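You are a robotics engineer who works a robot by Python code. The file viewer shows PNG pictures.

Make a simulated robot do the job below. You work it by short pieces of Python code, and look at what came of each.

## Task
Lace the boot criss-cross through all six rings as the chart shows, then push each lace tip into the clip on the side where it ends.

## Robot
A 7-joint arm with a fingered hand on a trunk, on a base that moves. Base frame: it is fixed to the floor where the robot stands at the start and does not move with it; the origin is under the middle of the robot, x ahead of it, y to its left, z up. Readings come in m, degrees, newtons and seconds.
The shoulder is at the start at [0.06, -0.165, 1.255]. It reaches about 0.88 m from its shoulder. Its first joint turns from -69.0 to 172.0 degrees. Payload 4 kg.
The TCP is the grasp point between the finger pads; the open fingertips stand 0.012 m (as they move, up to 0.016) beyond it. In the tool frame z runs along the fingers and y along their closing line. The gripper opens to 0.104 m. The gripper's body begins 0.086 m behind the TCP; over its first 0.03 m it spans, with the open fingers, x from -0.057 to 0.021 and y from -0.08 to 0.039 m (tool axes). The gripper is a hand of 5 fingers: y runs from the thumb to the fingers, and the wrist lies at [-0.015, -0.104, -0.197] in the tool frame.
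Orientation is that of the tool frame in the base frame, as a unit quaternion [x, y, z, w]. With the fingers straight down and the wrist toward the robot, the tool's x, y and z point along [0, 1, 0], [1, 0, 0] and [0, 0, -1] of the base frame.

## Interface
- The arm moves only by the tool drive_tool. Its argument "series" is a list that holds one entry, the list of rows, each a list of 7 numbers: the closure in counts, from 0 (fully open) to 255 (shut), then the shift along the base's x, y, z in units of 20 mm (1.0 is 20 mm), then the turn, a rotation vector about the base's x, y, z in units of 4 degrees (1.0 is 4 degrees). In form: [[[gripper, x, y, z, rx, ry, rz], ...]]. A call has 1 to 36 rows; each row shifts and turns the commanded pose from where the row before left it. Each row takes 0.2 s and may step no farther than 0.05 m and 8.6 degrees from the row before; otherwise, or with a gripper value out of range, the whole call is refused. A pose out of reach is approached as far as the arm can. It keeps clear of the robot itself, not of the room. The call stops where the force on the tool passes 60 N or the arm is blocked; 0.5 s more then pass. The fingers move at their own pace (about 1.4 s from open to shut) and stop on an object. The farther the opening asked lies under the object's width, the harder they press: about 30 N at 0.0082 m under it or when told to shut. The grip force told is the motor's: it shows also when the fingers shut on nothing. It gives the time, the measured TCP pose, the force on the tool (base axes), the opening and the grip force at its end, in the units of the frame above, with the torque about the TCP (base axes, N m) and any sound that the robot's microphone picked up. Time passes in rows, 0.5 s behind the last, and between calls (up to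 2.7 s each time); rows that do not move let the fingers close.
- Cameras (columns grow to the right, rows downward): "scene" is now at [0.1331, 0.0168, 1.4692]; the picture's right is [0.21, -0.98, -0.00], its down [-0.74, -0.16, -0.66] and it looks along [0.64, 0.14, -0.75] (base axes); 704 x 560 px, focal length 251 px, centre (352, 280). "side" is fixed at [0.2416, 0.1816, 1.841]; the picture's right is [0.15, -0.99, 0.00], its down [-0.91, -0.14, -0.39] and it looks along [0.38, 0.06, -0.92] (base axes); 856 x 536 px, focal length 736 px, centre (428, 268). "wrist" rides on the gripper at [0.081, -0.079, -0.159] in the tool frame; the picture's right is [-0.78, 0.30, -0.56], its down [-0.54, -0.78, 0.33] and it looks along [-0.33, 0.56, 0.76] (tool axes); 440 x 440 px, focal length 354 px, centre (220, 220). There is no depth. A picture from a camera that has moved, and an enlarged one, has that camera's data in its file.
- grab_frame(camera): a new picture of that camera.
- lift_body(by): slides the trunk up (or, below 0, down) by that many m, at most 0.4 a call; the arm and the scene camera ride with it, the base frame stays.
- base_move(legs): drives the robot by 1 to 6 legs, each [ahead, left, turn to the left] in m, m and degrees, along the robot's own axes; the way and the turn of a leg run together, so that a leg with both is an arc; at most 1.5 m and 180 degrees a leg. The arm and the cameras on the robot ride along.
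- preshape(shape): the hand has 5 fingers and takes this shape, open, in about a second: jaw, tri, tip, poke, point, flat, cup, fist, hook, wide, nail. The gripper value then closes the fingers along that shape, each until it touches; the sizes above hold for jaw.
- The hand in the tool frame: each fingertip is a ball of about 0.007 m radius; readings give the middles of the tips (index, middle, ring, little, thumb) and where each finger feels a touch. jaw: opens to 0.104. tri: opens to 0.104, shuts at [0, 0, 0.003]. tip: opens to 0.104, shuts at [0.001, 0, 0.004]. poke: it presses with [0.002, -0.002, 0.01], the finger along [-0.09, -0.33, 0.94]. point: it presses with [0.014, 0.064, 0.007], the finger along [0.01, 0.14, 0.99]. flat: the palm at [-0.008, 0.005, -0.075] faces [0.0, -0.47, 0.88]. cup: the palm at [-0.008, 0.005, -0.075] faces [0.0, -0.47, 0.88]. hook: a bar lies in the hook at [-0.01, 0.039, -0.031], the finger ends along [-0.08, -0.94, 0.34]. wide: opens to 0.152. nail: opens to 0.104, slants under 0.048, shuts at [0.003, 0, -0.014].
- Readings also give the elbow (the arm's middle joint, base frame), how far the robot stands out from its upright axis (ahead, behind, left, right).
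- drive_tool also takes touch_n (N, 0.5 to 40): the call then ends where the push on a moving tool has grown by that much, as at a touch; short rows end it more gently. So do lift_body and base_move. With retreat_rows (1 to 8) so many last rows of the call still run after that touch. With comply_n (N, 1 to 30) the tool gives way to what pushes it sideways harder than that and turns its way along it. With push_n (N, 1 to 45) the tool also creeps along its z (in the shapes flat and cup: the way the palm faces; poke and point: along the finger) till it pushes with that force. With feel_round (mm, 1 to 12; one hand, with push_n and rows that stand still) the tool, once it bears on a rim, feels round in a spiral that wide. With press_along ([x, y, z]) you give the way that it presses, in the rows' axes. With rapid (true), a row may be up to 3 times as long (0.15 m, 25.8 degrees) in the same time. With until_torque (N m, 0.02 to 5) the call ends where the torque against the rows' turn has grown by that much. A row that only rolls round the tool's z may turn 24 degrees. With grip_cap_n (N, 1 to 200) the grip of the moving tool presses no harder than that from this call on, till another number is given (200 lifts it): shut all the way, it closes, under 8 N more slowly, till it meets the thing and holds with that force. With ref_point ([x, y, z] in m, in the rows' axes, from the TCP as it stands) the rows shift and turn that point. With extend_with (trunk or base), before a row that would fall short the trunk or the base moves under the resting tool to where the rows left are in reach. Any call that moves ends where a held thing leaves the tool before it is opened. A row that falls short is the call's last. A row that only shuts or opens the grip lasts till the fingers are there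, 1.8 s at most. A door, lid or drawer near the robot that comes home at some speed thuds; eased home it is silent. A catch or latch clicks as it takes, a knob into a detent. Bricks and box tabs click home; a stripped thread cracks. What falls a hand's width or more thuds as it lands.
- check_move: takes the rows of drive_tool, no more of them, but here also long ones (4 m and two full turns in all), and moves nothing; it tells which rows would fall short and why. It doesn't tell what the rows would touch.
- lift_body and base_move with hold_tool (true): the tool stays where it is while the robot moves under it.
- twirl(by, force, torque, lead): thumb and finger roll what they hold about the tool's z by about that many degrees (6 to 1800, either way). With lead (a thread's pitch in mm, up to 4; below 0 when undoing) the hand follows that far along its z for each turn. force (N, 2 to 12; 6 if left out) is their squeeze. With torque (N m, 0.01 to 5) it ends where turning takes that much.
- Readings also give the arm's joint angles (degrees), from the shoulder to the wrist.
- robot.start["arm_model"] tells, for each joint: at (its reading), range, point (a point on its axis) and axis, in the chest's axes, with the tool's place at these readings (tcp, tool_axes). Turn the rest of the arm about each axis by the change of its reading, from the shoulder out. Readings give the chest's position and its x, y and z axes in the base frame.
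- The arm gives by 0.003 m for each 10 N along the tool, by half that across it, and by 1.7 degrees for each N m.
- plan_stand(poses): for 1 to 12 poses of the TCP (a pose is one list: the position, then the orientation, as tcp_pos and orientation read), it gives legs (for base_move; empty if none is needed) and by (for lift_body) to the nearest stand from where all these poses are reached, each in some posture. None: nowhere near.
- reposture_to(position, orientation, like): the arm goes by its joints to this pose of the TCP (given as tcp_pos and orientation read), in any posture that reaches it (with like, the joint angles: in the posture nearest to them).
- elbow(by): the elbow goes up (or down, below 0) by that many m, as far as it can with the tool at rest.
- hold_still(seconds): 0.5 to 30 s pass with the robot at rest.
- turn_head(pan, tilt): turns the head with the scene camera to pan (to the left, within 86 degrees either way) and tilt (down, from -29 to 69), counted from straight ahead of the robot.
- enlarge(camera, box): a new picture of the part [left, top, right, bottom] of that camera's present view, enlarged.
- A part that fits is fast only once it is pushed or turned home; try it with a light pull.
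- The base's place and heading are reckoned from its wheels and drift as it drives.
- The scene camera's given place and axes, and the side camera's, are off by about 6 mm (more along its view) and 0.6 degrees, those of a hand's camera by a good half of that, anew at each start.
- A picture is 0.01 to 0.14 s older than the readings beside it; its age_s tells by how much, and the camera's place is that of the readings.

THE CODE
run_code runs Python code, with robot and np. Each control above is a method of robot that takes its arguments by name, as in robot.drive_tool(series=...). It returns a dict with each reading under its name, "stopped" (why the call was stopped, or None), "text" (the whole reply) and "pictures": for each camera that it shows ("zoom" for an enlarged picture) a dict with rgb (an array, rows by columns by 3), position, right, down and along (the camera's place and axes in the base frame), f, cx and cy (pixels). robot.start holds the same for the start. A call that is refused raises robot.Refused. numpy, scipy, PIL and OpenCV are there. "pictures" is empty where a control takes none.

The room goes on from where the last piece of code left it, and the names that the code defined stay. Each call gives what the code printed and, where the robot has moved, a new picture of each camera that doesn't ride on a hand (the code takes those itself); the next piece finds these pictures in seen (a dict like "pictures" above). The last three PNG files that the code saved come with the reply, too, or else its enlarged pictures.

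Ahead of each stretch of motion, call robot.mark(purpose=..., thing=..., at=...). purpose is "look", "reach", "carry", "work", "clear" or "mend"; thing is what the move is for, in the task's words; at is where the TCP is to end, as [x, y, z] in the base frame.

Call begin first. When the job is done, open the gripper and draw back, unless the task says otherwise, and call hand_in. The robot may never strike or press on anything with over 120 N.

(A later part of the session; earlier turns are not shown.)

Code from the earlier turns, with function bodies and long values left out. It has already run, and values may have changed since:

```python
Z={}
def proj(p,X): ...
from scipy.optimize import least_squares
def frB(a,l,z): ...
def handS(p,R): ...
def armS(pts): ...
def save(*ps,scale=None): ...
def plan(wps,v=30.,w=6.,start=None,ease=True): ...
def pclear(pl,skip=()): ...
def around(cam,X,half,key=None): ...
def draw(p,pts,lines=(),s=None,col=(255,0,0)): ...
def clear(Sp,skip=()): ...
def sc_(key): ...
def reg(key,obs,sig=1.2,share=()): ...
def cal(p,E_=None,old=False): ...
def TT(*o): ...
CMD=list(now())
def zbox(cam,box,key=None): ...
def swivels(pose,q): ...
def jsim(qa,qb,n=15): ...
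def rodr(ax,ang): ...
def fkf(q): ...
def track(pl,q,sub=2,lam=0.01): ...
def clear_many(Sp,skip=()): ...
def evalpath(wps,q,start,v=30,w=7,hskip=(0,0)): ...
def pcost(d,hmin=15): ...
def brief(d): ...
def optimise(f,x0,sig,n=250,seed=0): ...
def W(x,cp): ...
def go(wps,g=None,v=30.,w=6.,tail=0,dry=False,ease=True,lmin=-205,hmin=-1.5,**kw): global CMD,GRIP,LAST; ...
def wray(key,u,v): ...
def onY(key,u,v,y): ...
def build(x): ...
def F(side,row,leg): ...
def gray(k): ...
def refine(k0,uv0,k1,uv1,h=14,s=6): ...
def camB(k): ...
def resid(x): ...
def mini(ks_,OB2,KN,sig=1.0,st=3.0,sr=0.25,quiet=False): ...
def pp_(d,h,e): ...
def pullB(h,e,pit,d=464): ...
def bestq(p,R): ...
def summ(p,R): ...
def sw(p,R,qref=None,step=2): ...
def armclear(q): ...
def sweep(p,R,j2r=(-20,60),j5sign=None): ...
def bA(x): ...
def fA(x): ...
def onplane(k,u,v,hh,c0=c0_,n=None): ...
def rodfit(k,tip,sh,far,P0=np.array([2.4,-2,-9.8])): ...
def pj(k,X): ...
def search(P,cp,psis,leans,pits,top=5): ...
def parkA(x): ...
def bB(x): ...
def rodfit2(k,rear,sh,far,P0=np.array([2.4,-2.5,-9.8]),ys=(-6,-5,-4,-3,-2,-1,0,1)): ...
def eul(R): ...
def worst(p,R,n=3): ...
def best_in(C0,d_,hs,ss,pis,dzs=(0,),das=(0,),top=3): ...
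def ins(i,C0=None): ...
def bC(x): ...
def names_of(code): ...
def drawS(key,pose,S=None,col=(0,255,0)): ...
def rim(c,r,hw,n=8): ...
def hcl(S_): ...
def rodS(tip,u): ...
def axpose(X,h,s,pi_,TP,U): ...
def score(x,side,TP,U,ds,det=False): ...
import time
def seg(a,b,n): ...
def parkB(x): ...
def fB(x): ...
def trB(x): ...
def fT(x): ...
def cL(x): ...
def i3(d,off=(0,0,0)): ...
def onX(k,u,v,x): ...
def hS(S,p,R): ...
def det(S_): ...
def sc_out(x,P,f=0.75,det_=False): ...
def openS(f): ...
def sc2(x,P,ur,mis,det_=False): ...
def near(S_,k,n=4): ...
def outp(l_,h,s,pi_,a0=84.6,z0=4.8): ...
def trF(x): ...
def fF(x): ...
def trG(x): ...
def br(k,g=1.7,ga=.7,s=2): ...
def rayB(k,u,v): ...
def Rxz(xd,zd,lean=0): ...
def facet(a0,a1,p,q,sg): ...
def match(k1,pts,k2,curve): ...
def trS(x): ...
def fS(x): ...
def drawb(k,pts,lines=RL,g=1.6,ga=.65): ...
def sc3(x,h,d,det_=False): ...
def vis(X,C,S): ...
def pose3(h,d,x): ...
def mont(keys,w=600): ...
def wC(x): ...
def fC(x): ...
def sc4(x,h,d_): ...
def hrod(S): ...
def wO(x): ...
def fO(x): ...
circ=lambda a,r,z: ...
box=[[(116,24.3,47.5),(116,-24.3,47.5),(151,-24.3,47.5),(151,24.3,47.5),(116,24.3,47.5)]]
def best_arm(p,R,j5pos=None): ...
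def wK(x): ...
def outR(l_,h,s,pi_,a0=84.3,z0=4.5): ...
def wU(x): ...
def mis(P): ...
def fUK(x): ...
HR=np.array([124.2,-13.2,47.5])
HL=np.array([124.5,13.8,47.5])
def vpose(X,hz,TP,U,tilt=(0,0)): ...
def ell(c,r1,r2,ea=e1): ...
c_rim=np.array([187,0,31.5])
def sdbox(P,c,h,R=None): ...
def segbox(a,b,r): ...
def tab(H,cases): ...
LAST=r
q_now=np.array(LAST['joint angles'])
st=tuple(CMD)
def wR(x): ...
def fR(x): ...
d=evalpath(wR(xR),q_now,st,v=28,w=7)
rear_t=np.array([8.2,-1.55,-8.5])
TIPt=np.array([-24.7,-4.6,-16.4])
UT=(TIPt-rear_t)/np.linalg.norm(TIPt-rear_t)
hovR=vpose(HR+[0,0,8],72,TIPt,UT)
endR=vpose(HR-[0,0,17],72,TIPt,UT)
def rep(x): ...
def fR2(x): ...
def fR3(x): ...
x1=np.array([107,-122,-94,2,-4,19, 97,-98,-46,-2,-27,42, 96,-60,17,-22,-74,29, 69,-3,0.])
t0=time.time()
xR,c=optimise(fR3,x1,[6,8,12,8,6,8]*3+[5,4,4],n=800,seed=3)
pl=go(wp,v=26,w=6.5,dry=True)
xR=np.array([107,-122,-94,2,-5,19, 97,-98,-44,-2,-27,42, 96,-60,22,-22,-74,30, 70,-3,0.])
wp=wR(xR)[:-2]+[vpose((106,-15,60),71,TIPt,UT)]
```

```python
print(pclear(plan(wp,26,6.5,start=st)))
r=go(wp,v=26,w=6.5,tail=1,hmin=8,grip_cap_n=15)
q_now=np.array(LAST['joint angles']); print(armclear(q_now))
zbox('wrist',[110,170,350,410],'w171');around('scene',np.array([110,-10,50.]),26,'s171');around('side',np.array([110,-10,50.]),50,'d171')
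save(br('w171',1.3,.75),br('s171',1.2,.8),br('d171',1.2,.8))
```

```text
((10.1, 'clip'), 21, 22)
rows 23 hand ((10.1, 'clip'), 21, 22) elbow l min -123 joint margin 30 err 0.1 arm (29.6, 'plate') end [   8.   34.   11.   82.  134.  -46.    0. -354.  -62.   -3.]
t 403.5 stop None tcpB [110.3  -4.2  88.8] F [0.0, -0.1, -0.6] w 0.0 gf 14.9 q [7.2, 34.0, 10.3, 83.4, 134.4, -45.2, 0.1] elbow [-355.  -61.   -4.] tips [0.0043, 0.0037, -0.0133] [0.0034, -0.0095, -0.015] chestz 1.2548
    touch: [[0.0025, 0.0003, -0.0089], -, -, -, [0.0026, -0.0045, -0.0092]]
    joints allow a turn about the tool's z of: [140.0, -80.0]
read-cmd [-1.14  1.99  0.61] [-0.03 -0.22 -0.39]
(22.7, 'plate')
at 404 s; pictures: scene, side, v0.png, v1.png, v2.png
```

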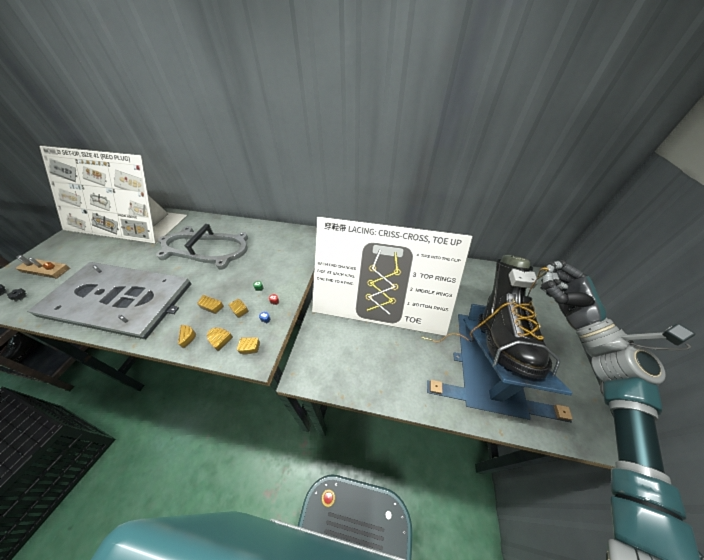

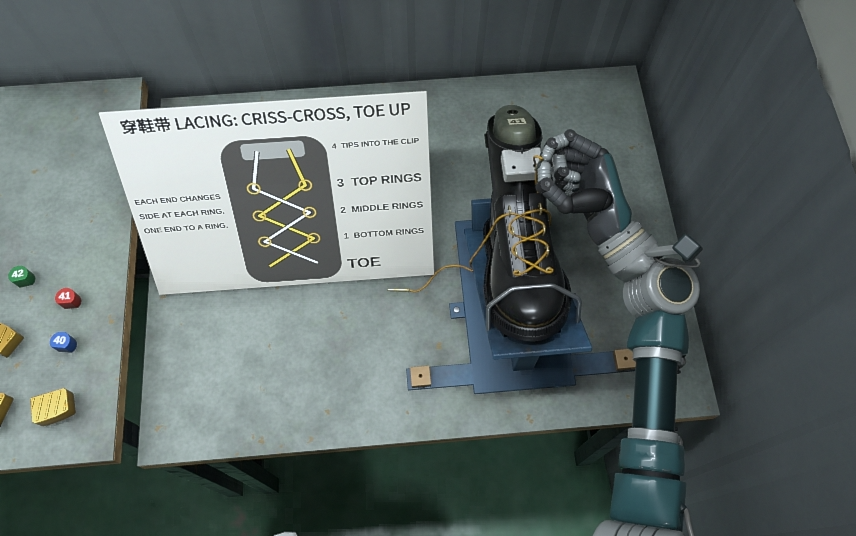

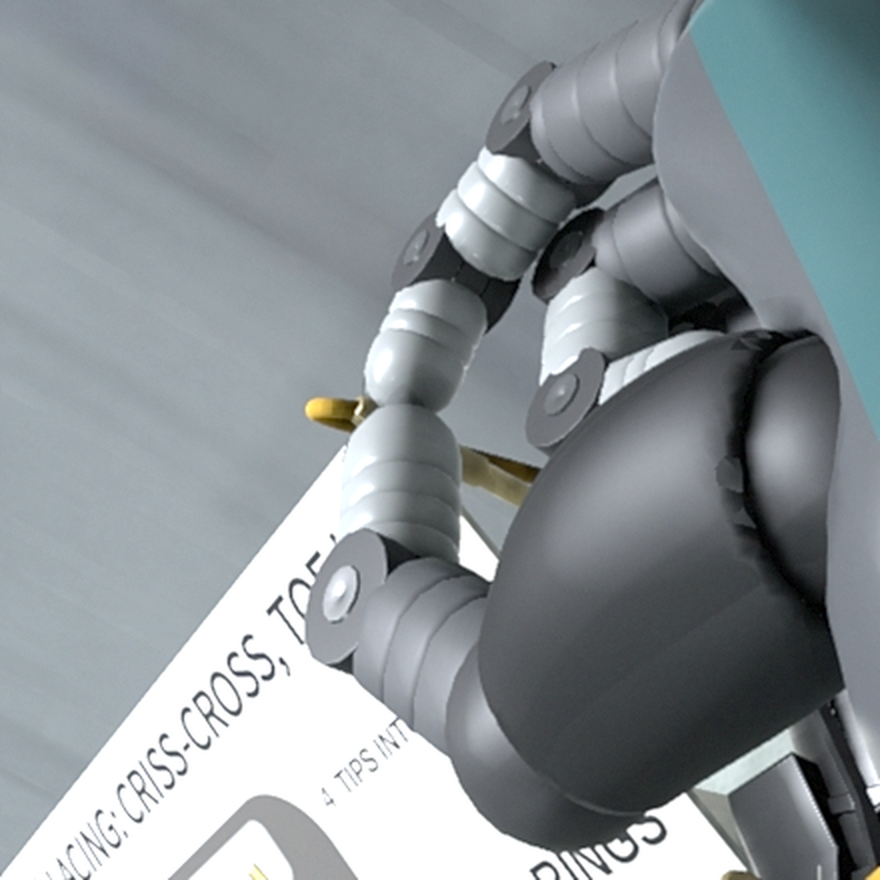

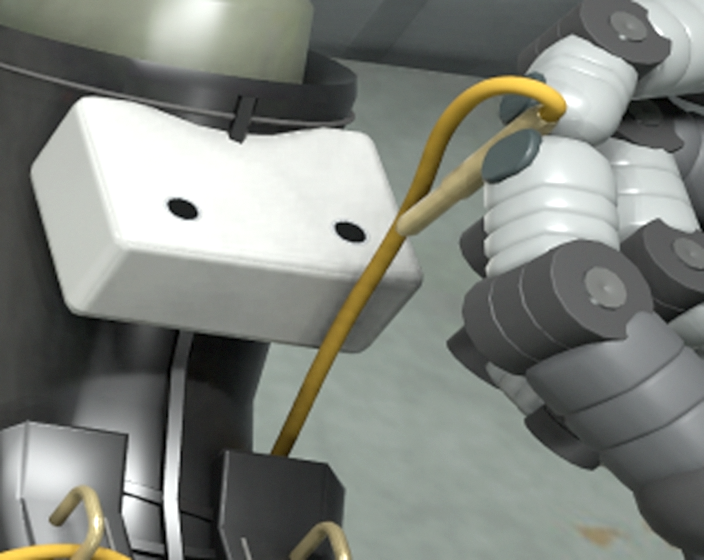

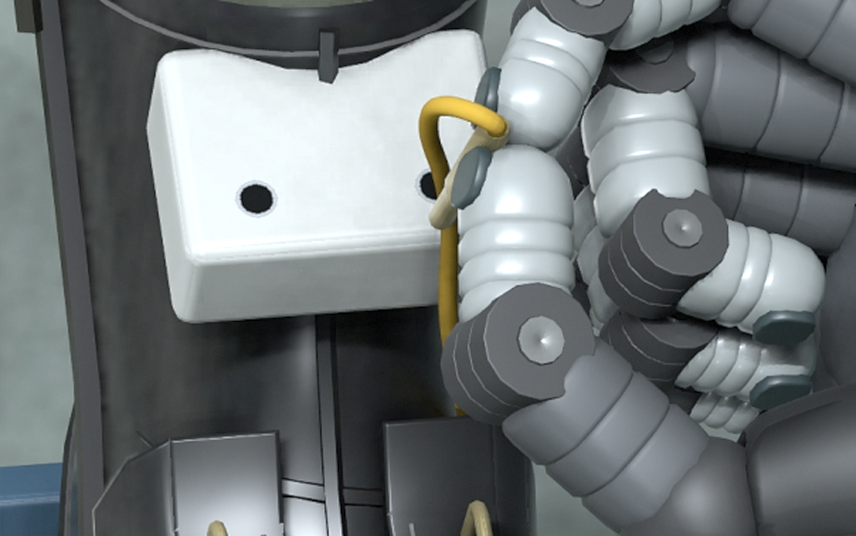

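```python
reg('s171',[(HL,(183,208)),(HR,(350,231)),(F('L',3,'b'),(57,520))],sig=2)
reg('d171',[(HL,(255,199)),(HR,(433,186))],sig=1.5)
tp_=np.array(TT(('s171',403,230),('d171',437,223))[0]);rr=TT(('s171',550,115),('d171',500,133),('w171',360,411));print(tp_,rr,TT(('s171',550,115),('d171',500,133)))
pc,Rc=CMD;print('model tip',pc+Rc@TIPt,'rear',pc+Rc@rear_t)
match('s171',[(520,88),(470,98),(440,135),(420,185),(385,255),(340,330),(305,400),(283,450)],'d171',[(495,122),(465,106),(435,106),(429,130),(440,180),(447,260),(449,340),(460,410)])
zbox('wrist',[190,250,270,330],'w171b');save(br('w171b',1.2,.8))
```

```text
s171 shift [-0.66  1.58 -0.11] res [ 0.3 -0.6  0.4  0.6 -0.8  0. ]
d171 shift [-0.69  0.07 -0.08] res [-0.7 -0.6  0.7  0.7]
[108.3  -8.9  64.5] (array([105.9, -14. ,  94.4]), [0.0012, 0.0011, 0.0005]) (array([103.1, -12.2,  98. ]), [0.0004, 0.0004])
model tip [106. -15.  60.] rear [106.     -15.      93.9724]
(520, 88) 0.0 3.17 [ 96.8  -0.2 108.5]
(470, 98) 0.0 2.25 [109.8  -4.3  93.8]
(440, 135) 0.0 3.13 [112.1  -5.9  83.2]
(420, 185) 0.01 0.04 [130.2 -22.2  54.9]
(385, 255) 0.1 4.68 [112.3 -12.2  54.5]
(340, 330) 0.13 5.38 [113.8 -15.8  33.8]
(305, 400) 0.12 6.19 [112.6 -18.4  16.4]
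(283, 450) 0.1 6.82 [112.1 -21.1   3.1]
at 404 s; pictures: v0.png
```

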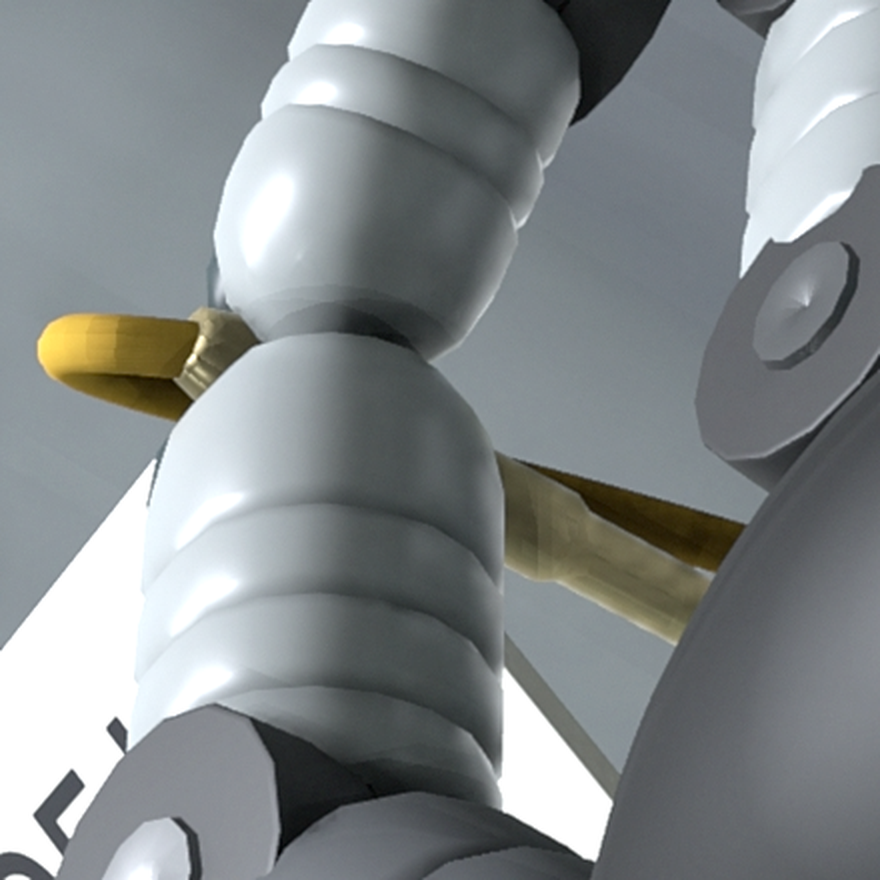

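```python
around('scene',np.array([110,-10,70.]),17,'s172');around('side',np.array([112,-8,68.]),30,'d172')
for k,kk in (('s172','s171'),('d172','d171')): Z[k]['dl']=Z[kk]['dl']
pts=[HL,HR,pc+Rc@TIPt,pc+Rc@rear_t]
save(drawb('s172',pts,[],1.1,.85),drawb('d172',pts,[],1.1,.85))
```

```text
at 404 s; pictures: v0.png, v1.png
```

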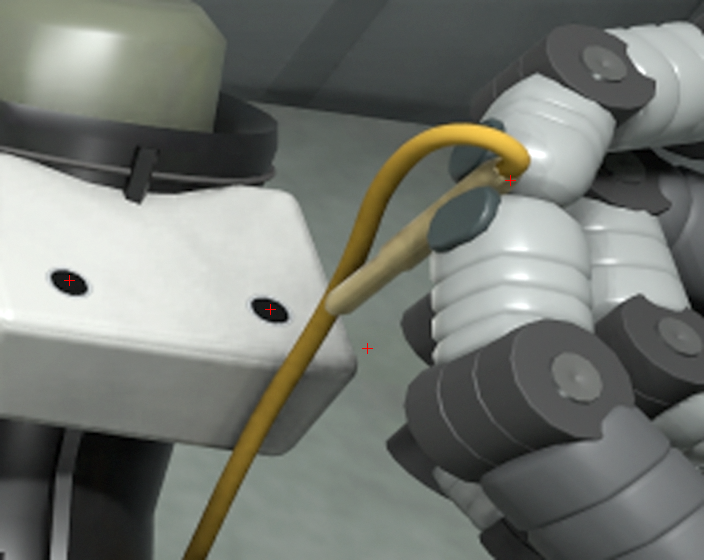

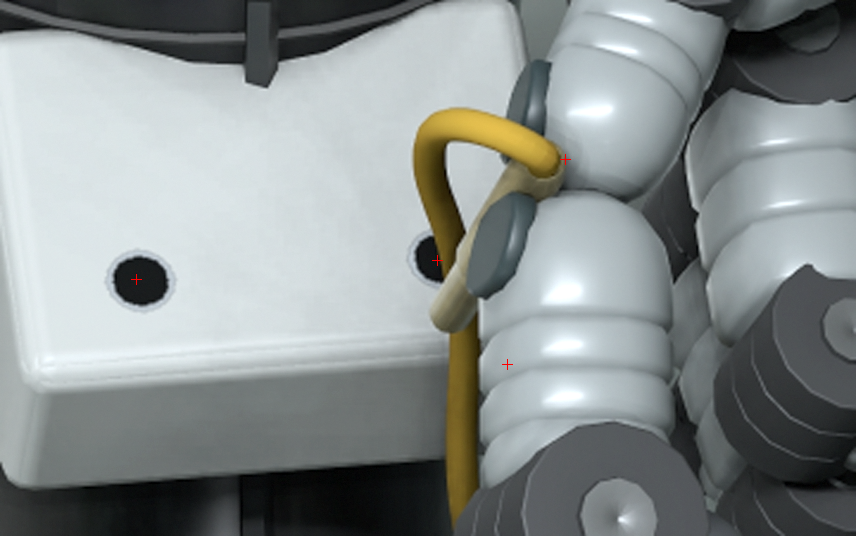

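```python
def pj(k,X,dl=None):
    p=dict(Z[k])
    if dl is not None: p['dl']=dl
    return proj(cal(p),frB(*X))*sc_(k)
def pxmm(k,X):
    c=cal(Z[k]);return c['f']*sc_(k)/1000/((frB(*X)-np.array(c['position']))@np.array(c['along']))
def jointfit(rodobs,scr,pose,rear0,u0,sr=1.0):
    "rodobs: (key,dist from rear or None,(u,v)); scr: list of (tool guess,[(key,(u,v))...])"
    pc,Rc=pose
    def f(x):
        dl=x[:3];r0=x[3:6];u=x[6:9]/np.linalg.norm(x[6:9]);res=[dl/4,(r0-rear0)/sr,[np.linalg.norm(x[6:9])-1],(u-u0)/0.3]
        def e(k,Xt,uv):
            X=pc+dl+Rc@Xt;return (pj(k,X,dl if k[0]=='w' else None)-uv)/pxmm(k,X)
        for k,s,uv in rodobs:
            if s is None:
                a=e(k,r0+10*u,uv);b=e(k,r0+30*u,uv);t=(b-a)/np.linalg.norm(b-a);res.append([(a[0]*t[1]-a[1]*t[0])/0.2])
            else: res.append(e(k,r0+s*u,uv)/0.3)
        for i,(g,ob) in enumerate(scr):
            Xt=x[9+3*i:12+3*i];res.append((Xt-g)/np.array([0.7,2,2]))
            for k,uv in ob: res.append(e(k,Xt,uv)/0.3)
        return np.concatenate(res)
    so=least_squares(f,np.r_[0,0,0,rear0,u0,np.ravel([g for g,_ in scr])]);x=so.x;u=x[6:9]/np.linalg.norm(x[6:9])
    C=np.linalg.inv(so.jac.T@so.jac)
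    print('dl',np.round(x[:3],2),'+-',np.round(np.sqrt(np.diag(C))[:3],2),'rear',np.round(x[3:6],2),'u',np.round(u,3),'tip',np.round(x[3:6]+34*u,2),'screws',np.round(x[9:],1),'rms',np.round(np.sqrt(np.mean(so.fun**2)),2),'max',np.round(np.abs(so.fun).max(),1))
    print('world rear',np.round(pc+x[:3]+Rc@x[3:6],2),'tip',np.round(pc+x[:3]+Rc@(x[3:6]+34*u),2))
    return x[:3],x[3:6],u
for k in ('w171','w171b'): Z[k].pop('dl',None)
reg('s172',[(HL,(69,282)),(HR,(270,310))],sig=2);reg('d172',[(HL,(141,280)),(HR,(441,258))],sig=1.5)
ro=[('s172',33.6,(331,306)),('s172',0,(509,169)),('s172',21,(405,252)),('d172',33.6,(444,320)),('d172',0,(545,168)),('w171b',0,(190,346)),('w171b',21,(565,540)),('w171b',None,(690,608))]
scr=[(np.array([9.3,-33,-23.5]),[('s172',(577,377)),('d172',(618,518)),('w171',(340,592))]),(np.array([12,19,-18.]),[('s172',(602,63)),('w171',(417,248))]),(np.array([-1.5,0,-37.]),[('s172',(680,337)),('d171',(682,228)),('w171',(560,394))])]
dl,r0,u0=jointfit(ro,scr,CMD,np.array([8.8,-1.8,-8.8]),UT)
```

```text
s172 shift [ 0.13  1.04 -0.73] res [ 0.1 -0.5 -0.1  0.5]
d172 shift [-0.7   0.42 -0.16] res [-0.5 -1.1  0.5  1.2]
dl [-1.89  3.72  3.91] +- [0.48 0.46 0.34] rear [ 9.02 -2.34 -9.16] u [-0.995  0.018 -0.095] tip [-24.82  -1.71 -12.4 ] screws [  9.2 -31.2 -22.3  12.1  21.6 -15.9  -1.4  -1.8 -41.6] rms 0.9 max 2.9
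world rear [103.03 -11.77  98.44] tip [108.1   -8.57  64.98]
at 404 s; pictures: none, as the robot has not moved
```

```python
CMD[0]=pc+dl;rear_t=r0;UT=u0;TIPt=r0+34*u0;pk=r0+6.5*u0
for hz in (60,66,72,78,84):
    print(hz,[clear(handS(*vpose(HR-[0,0,D],hz,TIPt,UT))) for D in (-5,5,12,18)])
hz=74
wp=[vpose((108,-19.5,61),hz,TIPt,UT),vpose((117,-20,57),hz,TIPt,UT),vpose((123,-17,54.5),hz,TIPt,UT),vpose(HR+[0,0,5],hz,TIPt,UT)]
pl=plan(wp,5,3,start=tuple(CMD));print([clear(handS(p,R))[0] for p,R in zip(pl[0],pl[1])]);o,P_=track(pl,q_now);print(np.round(o[-1]),armclear(o[-1,:7]))
o2,_=track(plan([vpose(HR-[0,0,18],hz,TIPt,UT)],8,4,start=wp[-1]),o[-1,:7]);print(np.round(o2[-1]),armclear(o2[-1,:7]))
```

```text
60 [(7.5, 'clip'), (6.3, 'clip'), (5.2, 'clip'), (2.1, 'clip')]
66 [(8.1, 'clip'), (7.0, 'clip'), (5.8, 'clip'), (1.8, 'clip')]
72 [(8.9, 'clip'), (7.6, 'clip'), (6.6, 'clip'), (1.6, 'clip')]
78 [(9.1, 'clip'), (8.0, 'clip'), (6.9, 'clip'), (1.0, 'clip')]
84 [(6.8, 'clip'), (6.1, 'shaft'), (4.3, 'shaft'), (0.7, 'clip')]
[10.7, 13.0, 15.4, 17.2, 17.8, 17.2, 16.7, 14.0, 11.2, 9.1]
[  12.   42.    2.   79.  130.  -46.    8. -339.  -98.   30.   34.    0.] (49.2, 'plate')
[  12.   40.    2.   76.  131.  -48.    5. -337.  -88.   22.   33.    0.] (37.1, 'plate')
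at 404 s; pictures: none, as the robot has not moved
```

```python
hz=76
wp=[vpose((107,-19.5,62),hz,TIPt,UT),vpose((116,-21,58),hz,TIPt,UT),vpose((123,-18,55.5),hz,TIPt,UT),vpose(HR+[0,-0.5,6],hz,TIPt,UT)]
r=go(wp,v=5,w=3,tail=1,hmin=4)
def shots(n,c=(120,-10,62),hs=15,hd=26):
    zbox('wrist',[110,170,350,410],'w%d'%n);zbox('wrist',[190,250,270,330],'w%db'%n);around('scene',np.array(c,float),hs,'s%d'%n);around('side',np.array(c,float),hd,'d%d'%n)
    for k in 'sd': Z[k+str(n)]['dl']=Z[k+'172']['dl']
    pc,Rc=CMD;pts=[HL,HR,pc+Rc@TIPt,pc+Rc@rear_t]
    save(drawb('s%d'%n,pts,[],1.1,.85),drawb('d%d'%n,pts,[],1.1,.85),br('w%db'%n,1.2,.8))
shots(173)
```

```text
rows 12 hand ((9.9, 'clip'), 10, 11) elbow l min -105 joint margin 30 err 0.1 arm (30.6, 'plate') end [  14.   42.    2.   77.  131.  -49.    8. -333.  -98.   33.]
t 406.1 stop None tcpB [129.3  -6.6  77. ] F [1.0, 0.0, 0.5] w 0.0 gf 15.1 q [13.9, 41.8, 2.0, 77.1, 130.2, -49.4, 8.1] elbow [-335.  -94.   35.] tips [0.0043, 0.0037, -0.0133] [0.0034, -0.0095, -0.015] chestz 1.2548
    touch: [[0.0044, -0.0004, -0.0091], -, -, -, [0.0032, -0.0045, -0.009]]
    joints allow a turn about the tool's z of: [120.0, -70.0]
read-cmd [ 0.59 -2.07 -2.41] [ 0.15  0.22 -0.07]
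at 406 s; pictures: scene, side, v0.png, v1.png, v2.png
```

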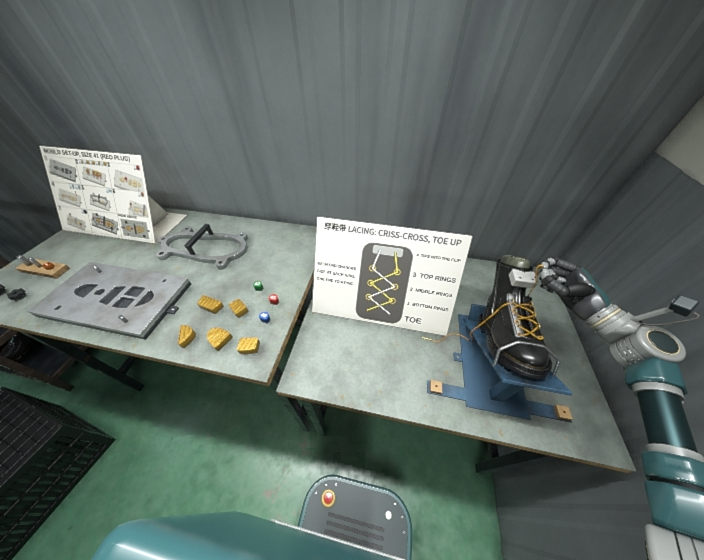

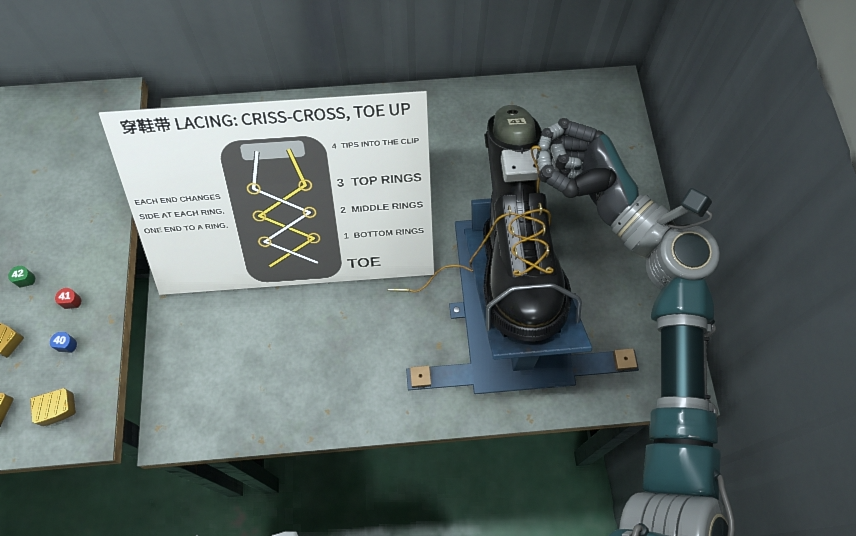

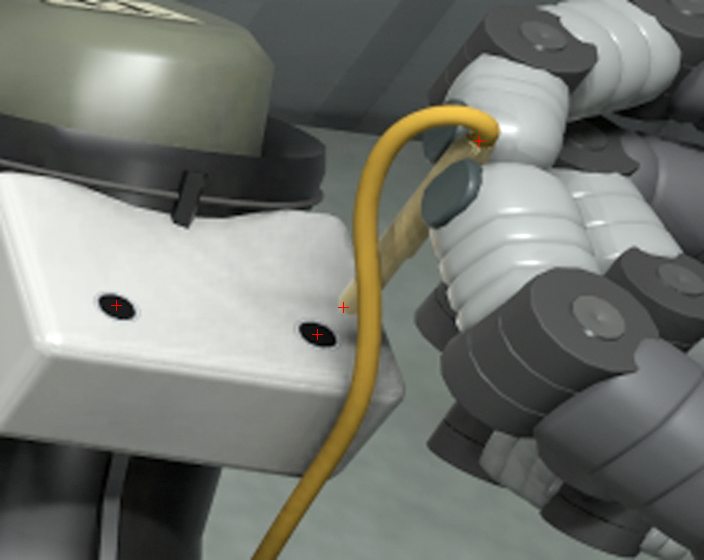

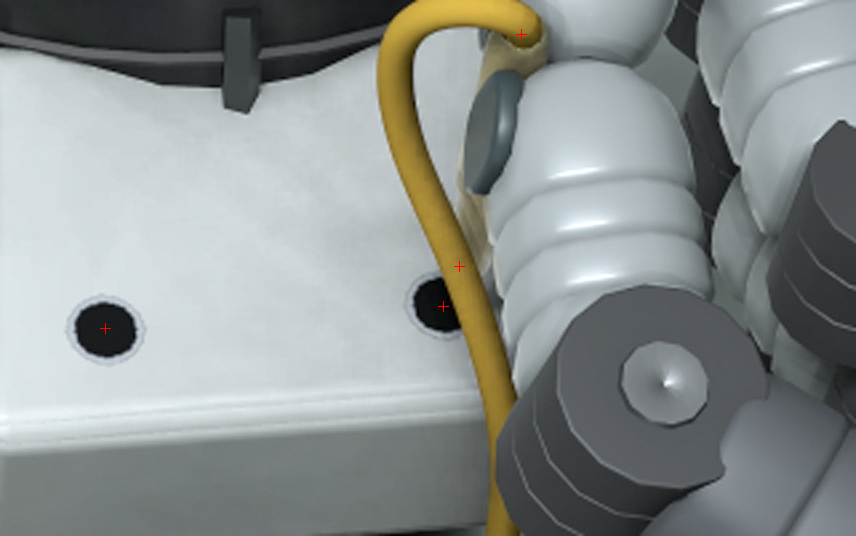

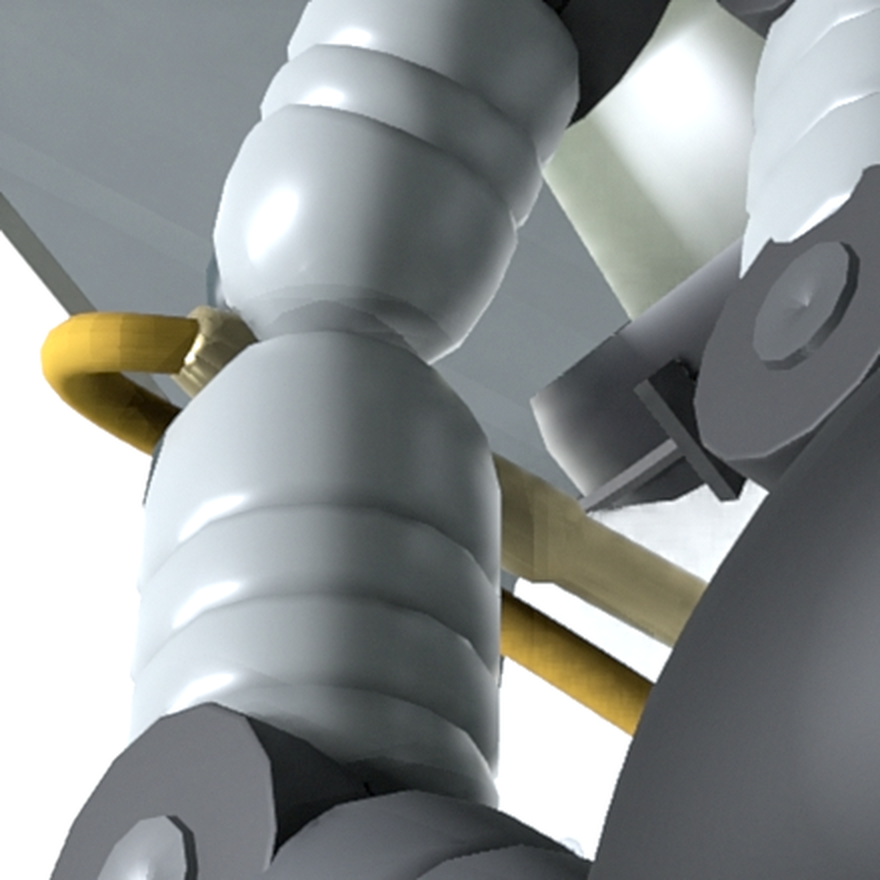

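```python
reg('s173',[(HL,(117,306)),(HR,(318,334))],sig=2);reg('d173',[(HL,(106,329)),(HR,(443,305))],sig=1.5)
ro=[('s173',33.6,(343,304)),('s173',0,(481,143)),('s173',21,(396,243)),('d173',0,(522,40)),('w173b',0,(190,346)),('w173b',21,(565,540)),('w173b',None,(690,608))]
scr=[(np.array([9.2,-31.2,-22.3]),[('s173',(598,318)),('d173',(665,383)),('w173',(340,592))]),(np.array([12.1,21.6,-15.9]),[('s173',(543,35)),('w173',(417,248))]),(np.array([-1.4,-1.8,-41.6]),[('s173',(683,277)),('w173',(560,394))])]
dl,r0,u0=jointfit(ro,scr,CMD,rear_t,UT,sr=0.5)
print('seam top',TT(('d172',260,2),('s172',147,150)),'foot',TT(('d173',238,108),('s173',180,224)),TT(('d173',238,108),('s173',180,224),('d172',262,83),('s172',134,199)))
Z['w173b']['dl']=dl;Z['w173']['dl']=dl
for X in ((148.9,0.3,52.5),(144,0.4,47.2)): print(pj('w173b',X))
save(draw(Z['w173'],[HL,HR],box+[ell(c_rim,43.5,36)]))
```

```text
s173 shift [ 0.08  1.12 -0.75] res [ 0.1 -0.5 -0.1  0.5]
d173 shift [-0.65  0.41 -0.26] res [-0.3 -1.   0.3  1. ]
dl [-0.09 -0.04  0.18] +- [0.47 0.44 0.43] rear [ 8.89 -2.54 -9.23] u [-0.996  0.031 -0.086] tip [-24.97  -1.49 -12.15] screws [  9.3 -31.2 -22.6  12.3  21.6 -16.1  -1.2  -1.8 -41.7] rms 0.48 max 1.8
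world rear [123.9  -13.75  87.56] tip [124.38 -13.53  53.56]
seam top (array([148.7,   0.4,  53.1]), [0.0, 0.0]) foot (array([144.2,   0.4,  46.9]), [0.0001, 0.0001]) (array([144.1,   0.3,  47. ]), [0.0001, 0.0002, 0.0003, 0.0002])
[664.9748 382.8643]
[731.0292 494.587 ]
at 406 s; pictures: v0.png
```

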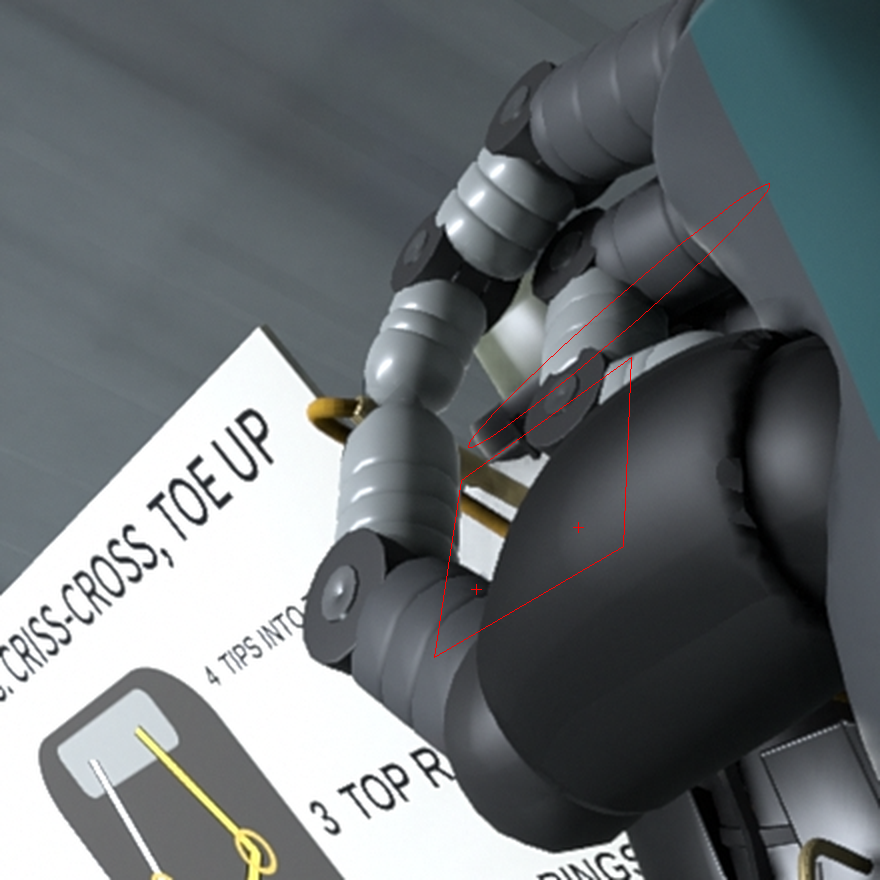

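```python
CMD[0]=CMD[0]+dl;rear_t=r0;UT=u0;TIPt=r0+34*u0
robot.mark(purpose="work", thing="push the lace tip into the right hole of the clip", at=[float(v) for v in frB(*vpose(HR-[0,0,15],hz,TIPt,UT)[0])])
r=go([vpose(HR+[0,0,2.5],hz,TIPt,UT),vpose(HR-[0,0,4],hz,TIPt,UT)],v=1.6,w=2,tail=2,hmin=3,touch_n=2.5)
shots(174,c=(122,-10,56))
```

```text
rows 10 hand ((8.4, 'clip'), 7, 8) elbow l min -98 joint margin 34 err 0.0 arm (48.2, 'plate') end [  13.   42.    2.   77.  130.  -50.    8. -332.  -96.   30.]
t 408.3 stop None tcpB [129.8  -4.8  65.9] F [0.3, -0.6, 1.5] w 0.0 gf 14.6 q [13.8, 41.4, 1.8, 76.3, 129.7, -49.7, 7.3] elbow [-331.  -91.   30.] tips [0.0046, 0.0051, -0.0126] [0.0034, -0.0095, -0.015] chestz 1.2548
    mean force: [0.61, -0.18, 1.32]
    touch: [[0.0044, -0.0002, -0.0089], -, -, -, [0.0041, -0.0041, -0.0095]]
    joints allow a turn about the tool's z of: [120.0, -70.0]
read-cmd [ 0.97 -0.69 -3.51] [-0.06 -0.28 -0.18]
at 408 s; pictures: scene, side, v0.png, v1.png, v2.png
```

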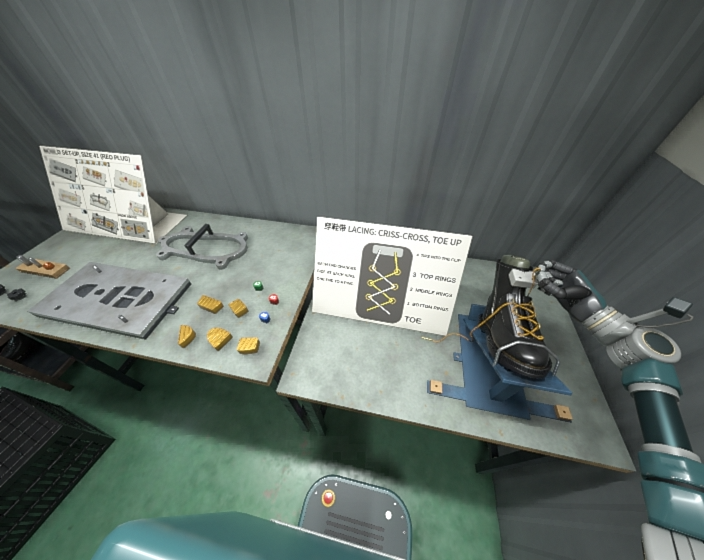

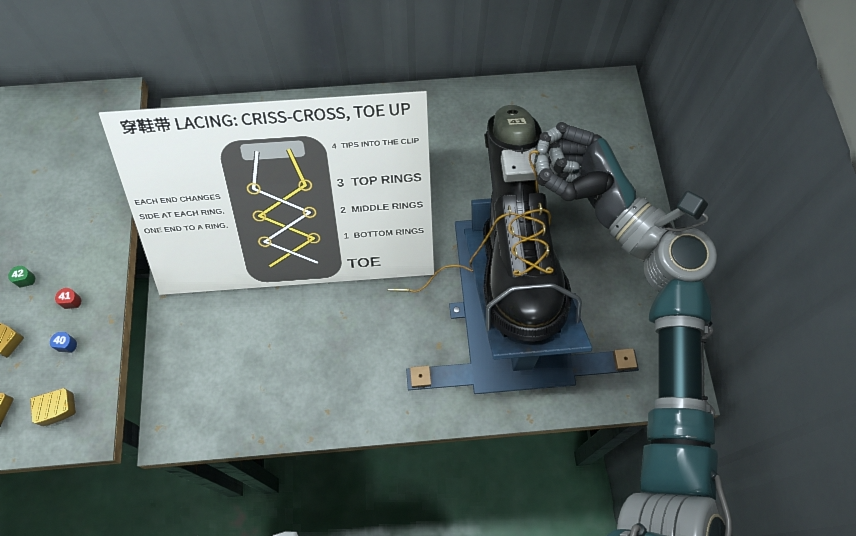

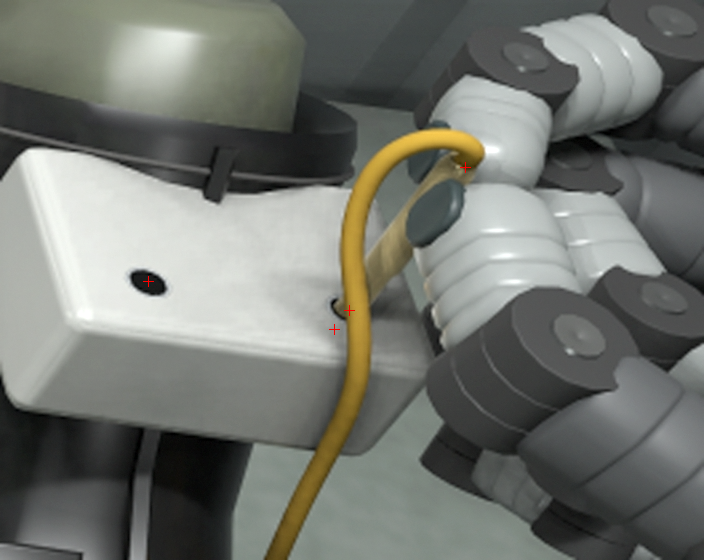

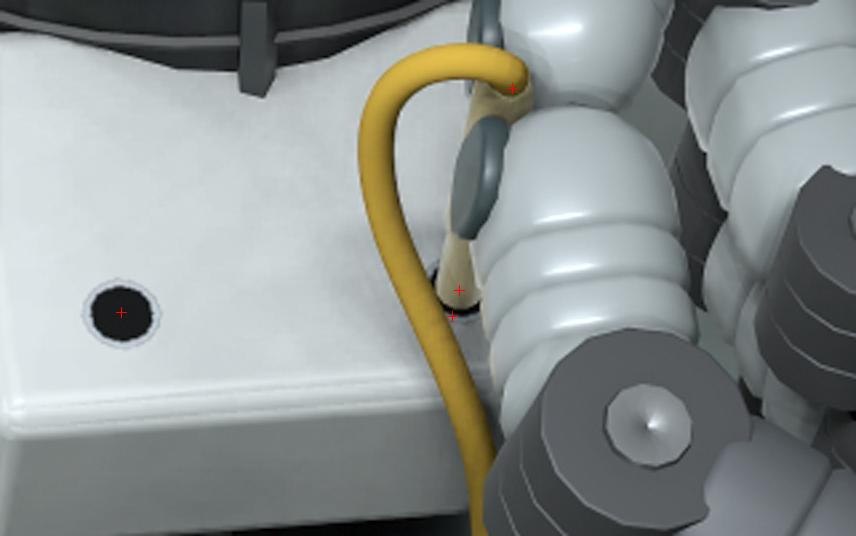

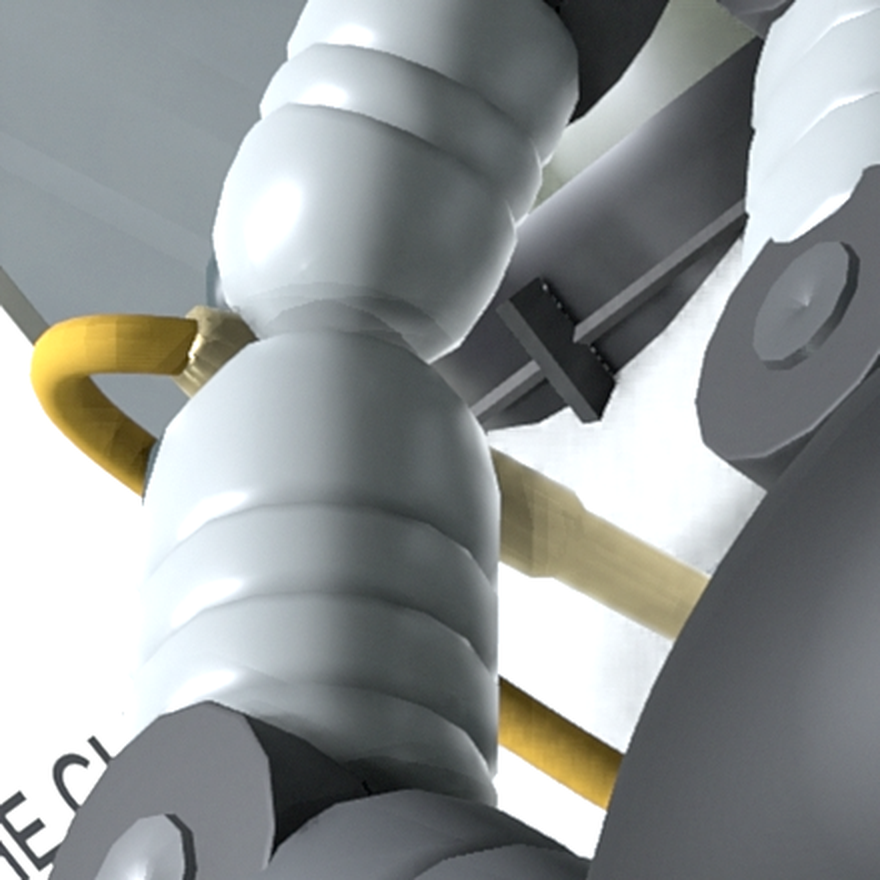

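```python
r=go([vpose(HR-[0,0,12.5],hz,TIPt,UT)],v=1.5,w=2,tail=3,hmin=3,touch_n=4.5)
print(r['text'][-300:])
shots(175,c=(122,-10,54))
```

```text
rows 11 hand ((6.4, 'clip'), 7, 8) elbow l min -95 joint margin 34 err 0.0 arm (43.6, 'plate') end [  13.   41.    2.   76.  130.  -50.    7. -332.  -92.   27.]
t 410.7 stop None tcpB [130.8  -6.2  59.1] F [-0.3, -0.4, 5.4] w 0.0 gf 15.0 q [14.2, 40.6, 1.8, 74.8, 129.7, -50.7, 6.0] elbow [-330.  -88.   29.] tips [0.0046, 0.0051, -0.0126] [0.0043, -0.0098, -0.0143] chestz 1.2551
    mean force: [-0.2, -0.42, 4.55]
    touch: [[0.0047, -0.0002, -0.0088], -, -, -, [0.005, -0.0047, -0.0087]]
    joints allow a turn about the tool's z of: [120.0, -70.0]
read-cmd [ 1.96 -2.07 -1.81] [ 0.07 -0.49 -0.13]
120.0, -70.0]
trunk travel left (down, up): [-0.75, 0.16]
robot x, y, heading: [0.0812, 0.2789, 13.3]
stands out: [0.644, 0.24, 0.24, 0.517]
chest position: [0.086, 0.2742, 1.2551]
chest axes: [[0.9721, 0.2347, -0.0013], [-0.2347, 0.9721, 0.0033], [0.0021, -0.0029, 1.0]]
head pan, tilt: [12.1, 48.8]
at 411 s; pictures: scene, side, v0.png, v1.png, v2.png
```

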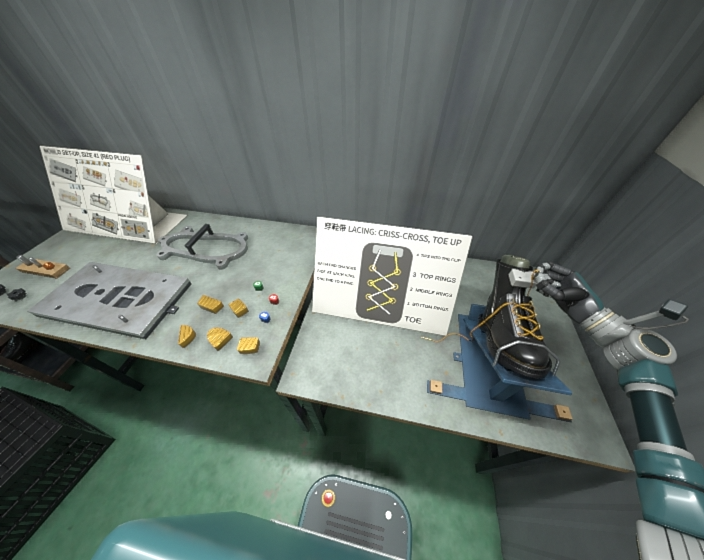

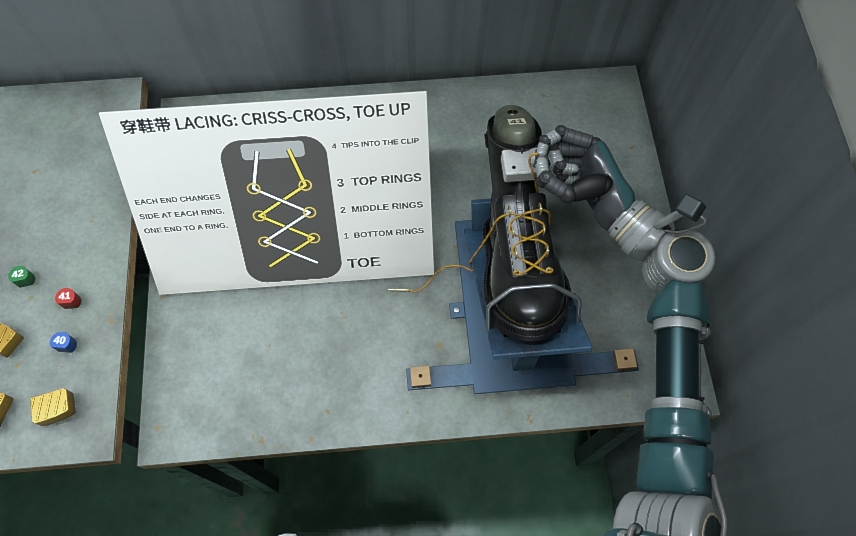

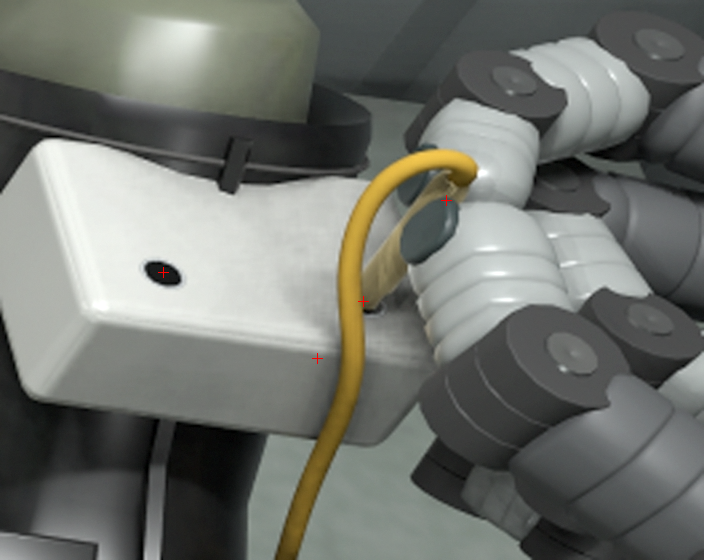

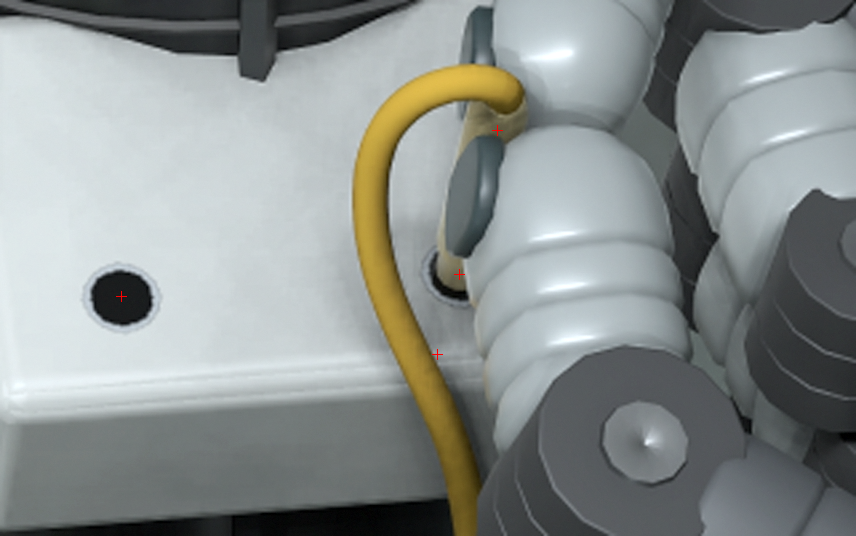

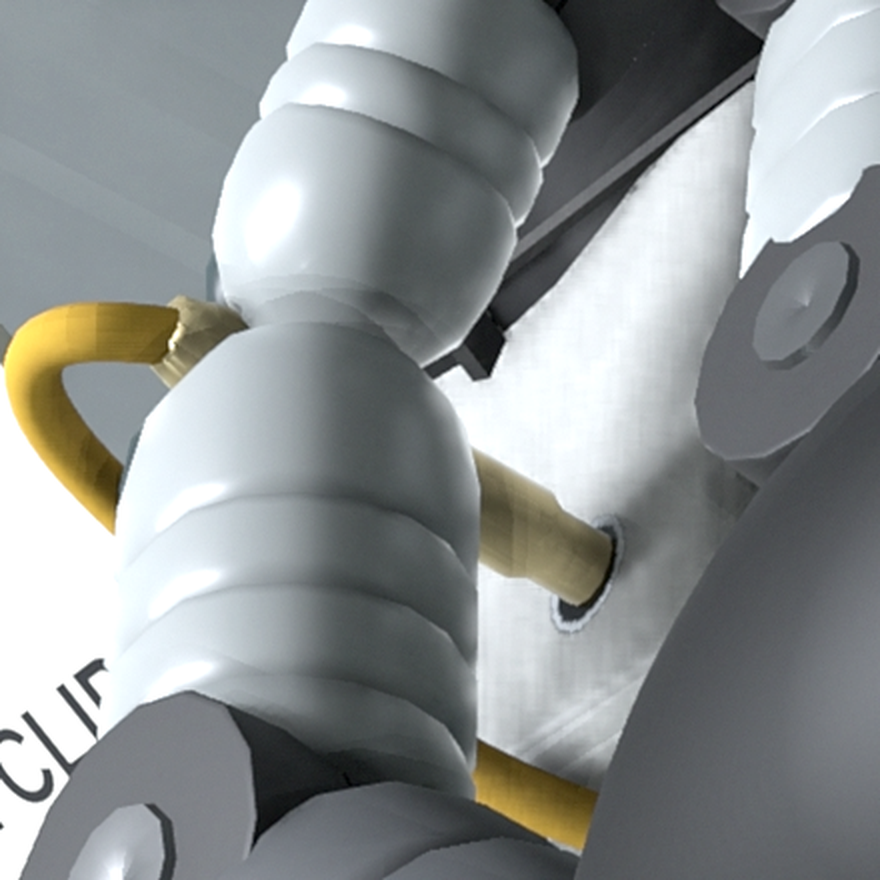

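```python
def depth(k,sh,hole):
    o,d=wray(k,*sh);o2,d2=wray(k,*hole);out=[]
    for dd in (d,d2):
        s=np.linalg.lstsq(np.stack([dd,-UT],1),rear_t-o,rcond=None)[0];out.append(s[1])
    return np.round(out,2),round(13-(out[1]-out[0]),1)
print(depth('w175b',(535,537),(590,570)))
r=go([vpose(HR-[0,0,16.5],hz,TIPt,UT)],v=1.0,w=2,tail=3,hmin=1,touch_n=4.5)
shots(176,c=(122,-10,54))
```

```text
(array([20.08, 23.53]), np.float64(9.5))
rows 9 hand ((2.6, 'clip'), 5, 6) elbow l min -92 joint margin 34 err 0.0 arm (41.3, 'plate') end [  13.   41.    2.   75.  130.  -51.    6. -331.  -90.   26.]
t 412.7 stop None tcpB [130.9  -5.9  55.4] F [-1.2, -1.4, 4.7] w 0.0 gf 14.7 q [14.3, 40.1, 1.9, 74.2, 129.6, -51.0, 5.4] elbow [-330.  -88.   25.] tips [0.0048, 0.0041, -0.0137] [0.0046, -0.0096, -0.015] chestz 1.2551
    mean force: [-0.84, -1.5, 5.69]
    touch: [[0.0052, -0.0004, -0.0097], -, -, -, [0.0042, -0.005, -0.0087]]
    joints allow a turn about the tool's z of: [120.0, -70.0]
    heard: snap
read-cmd [ 2.13 -1.81 -1.51] [ 0.02 -0.42 -0.19]
at 413 s; pictures: scene, side, v0.png, v1.png, v2.png
```

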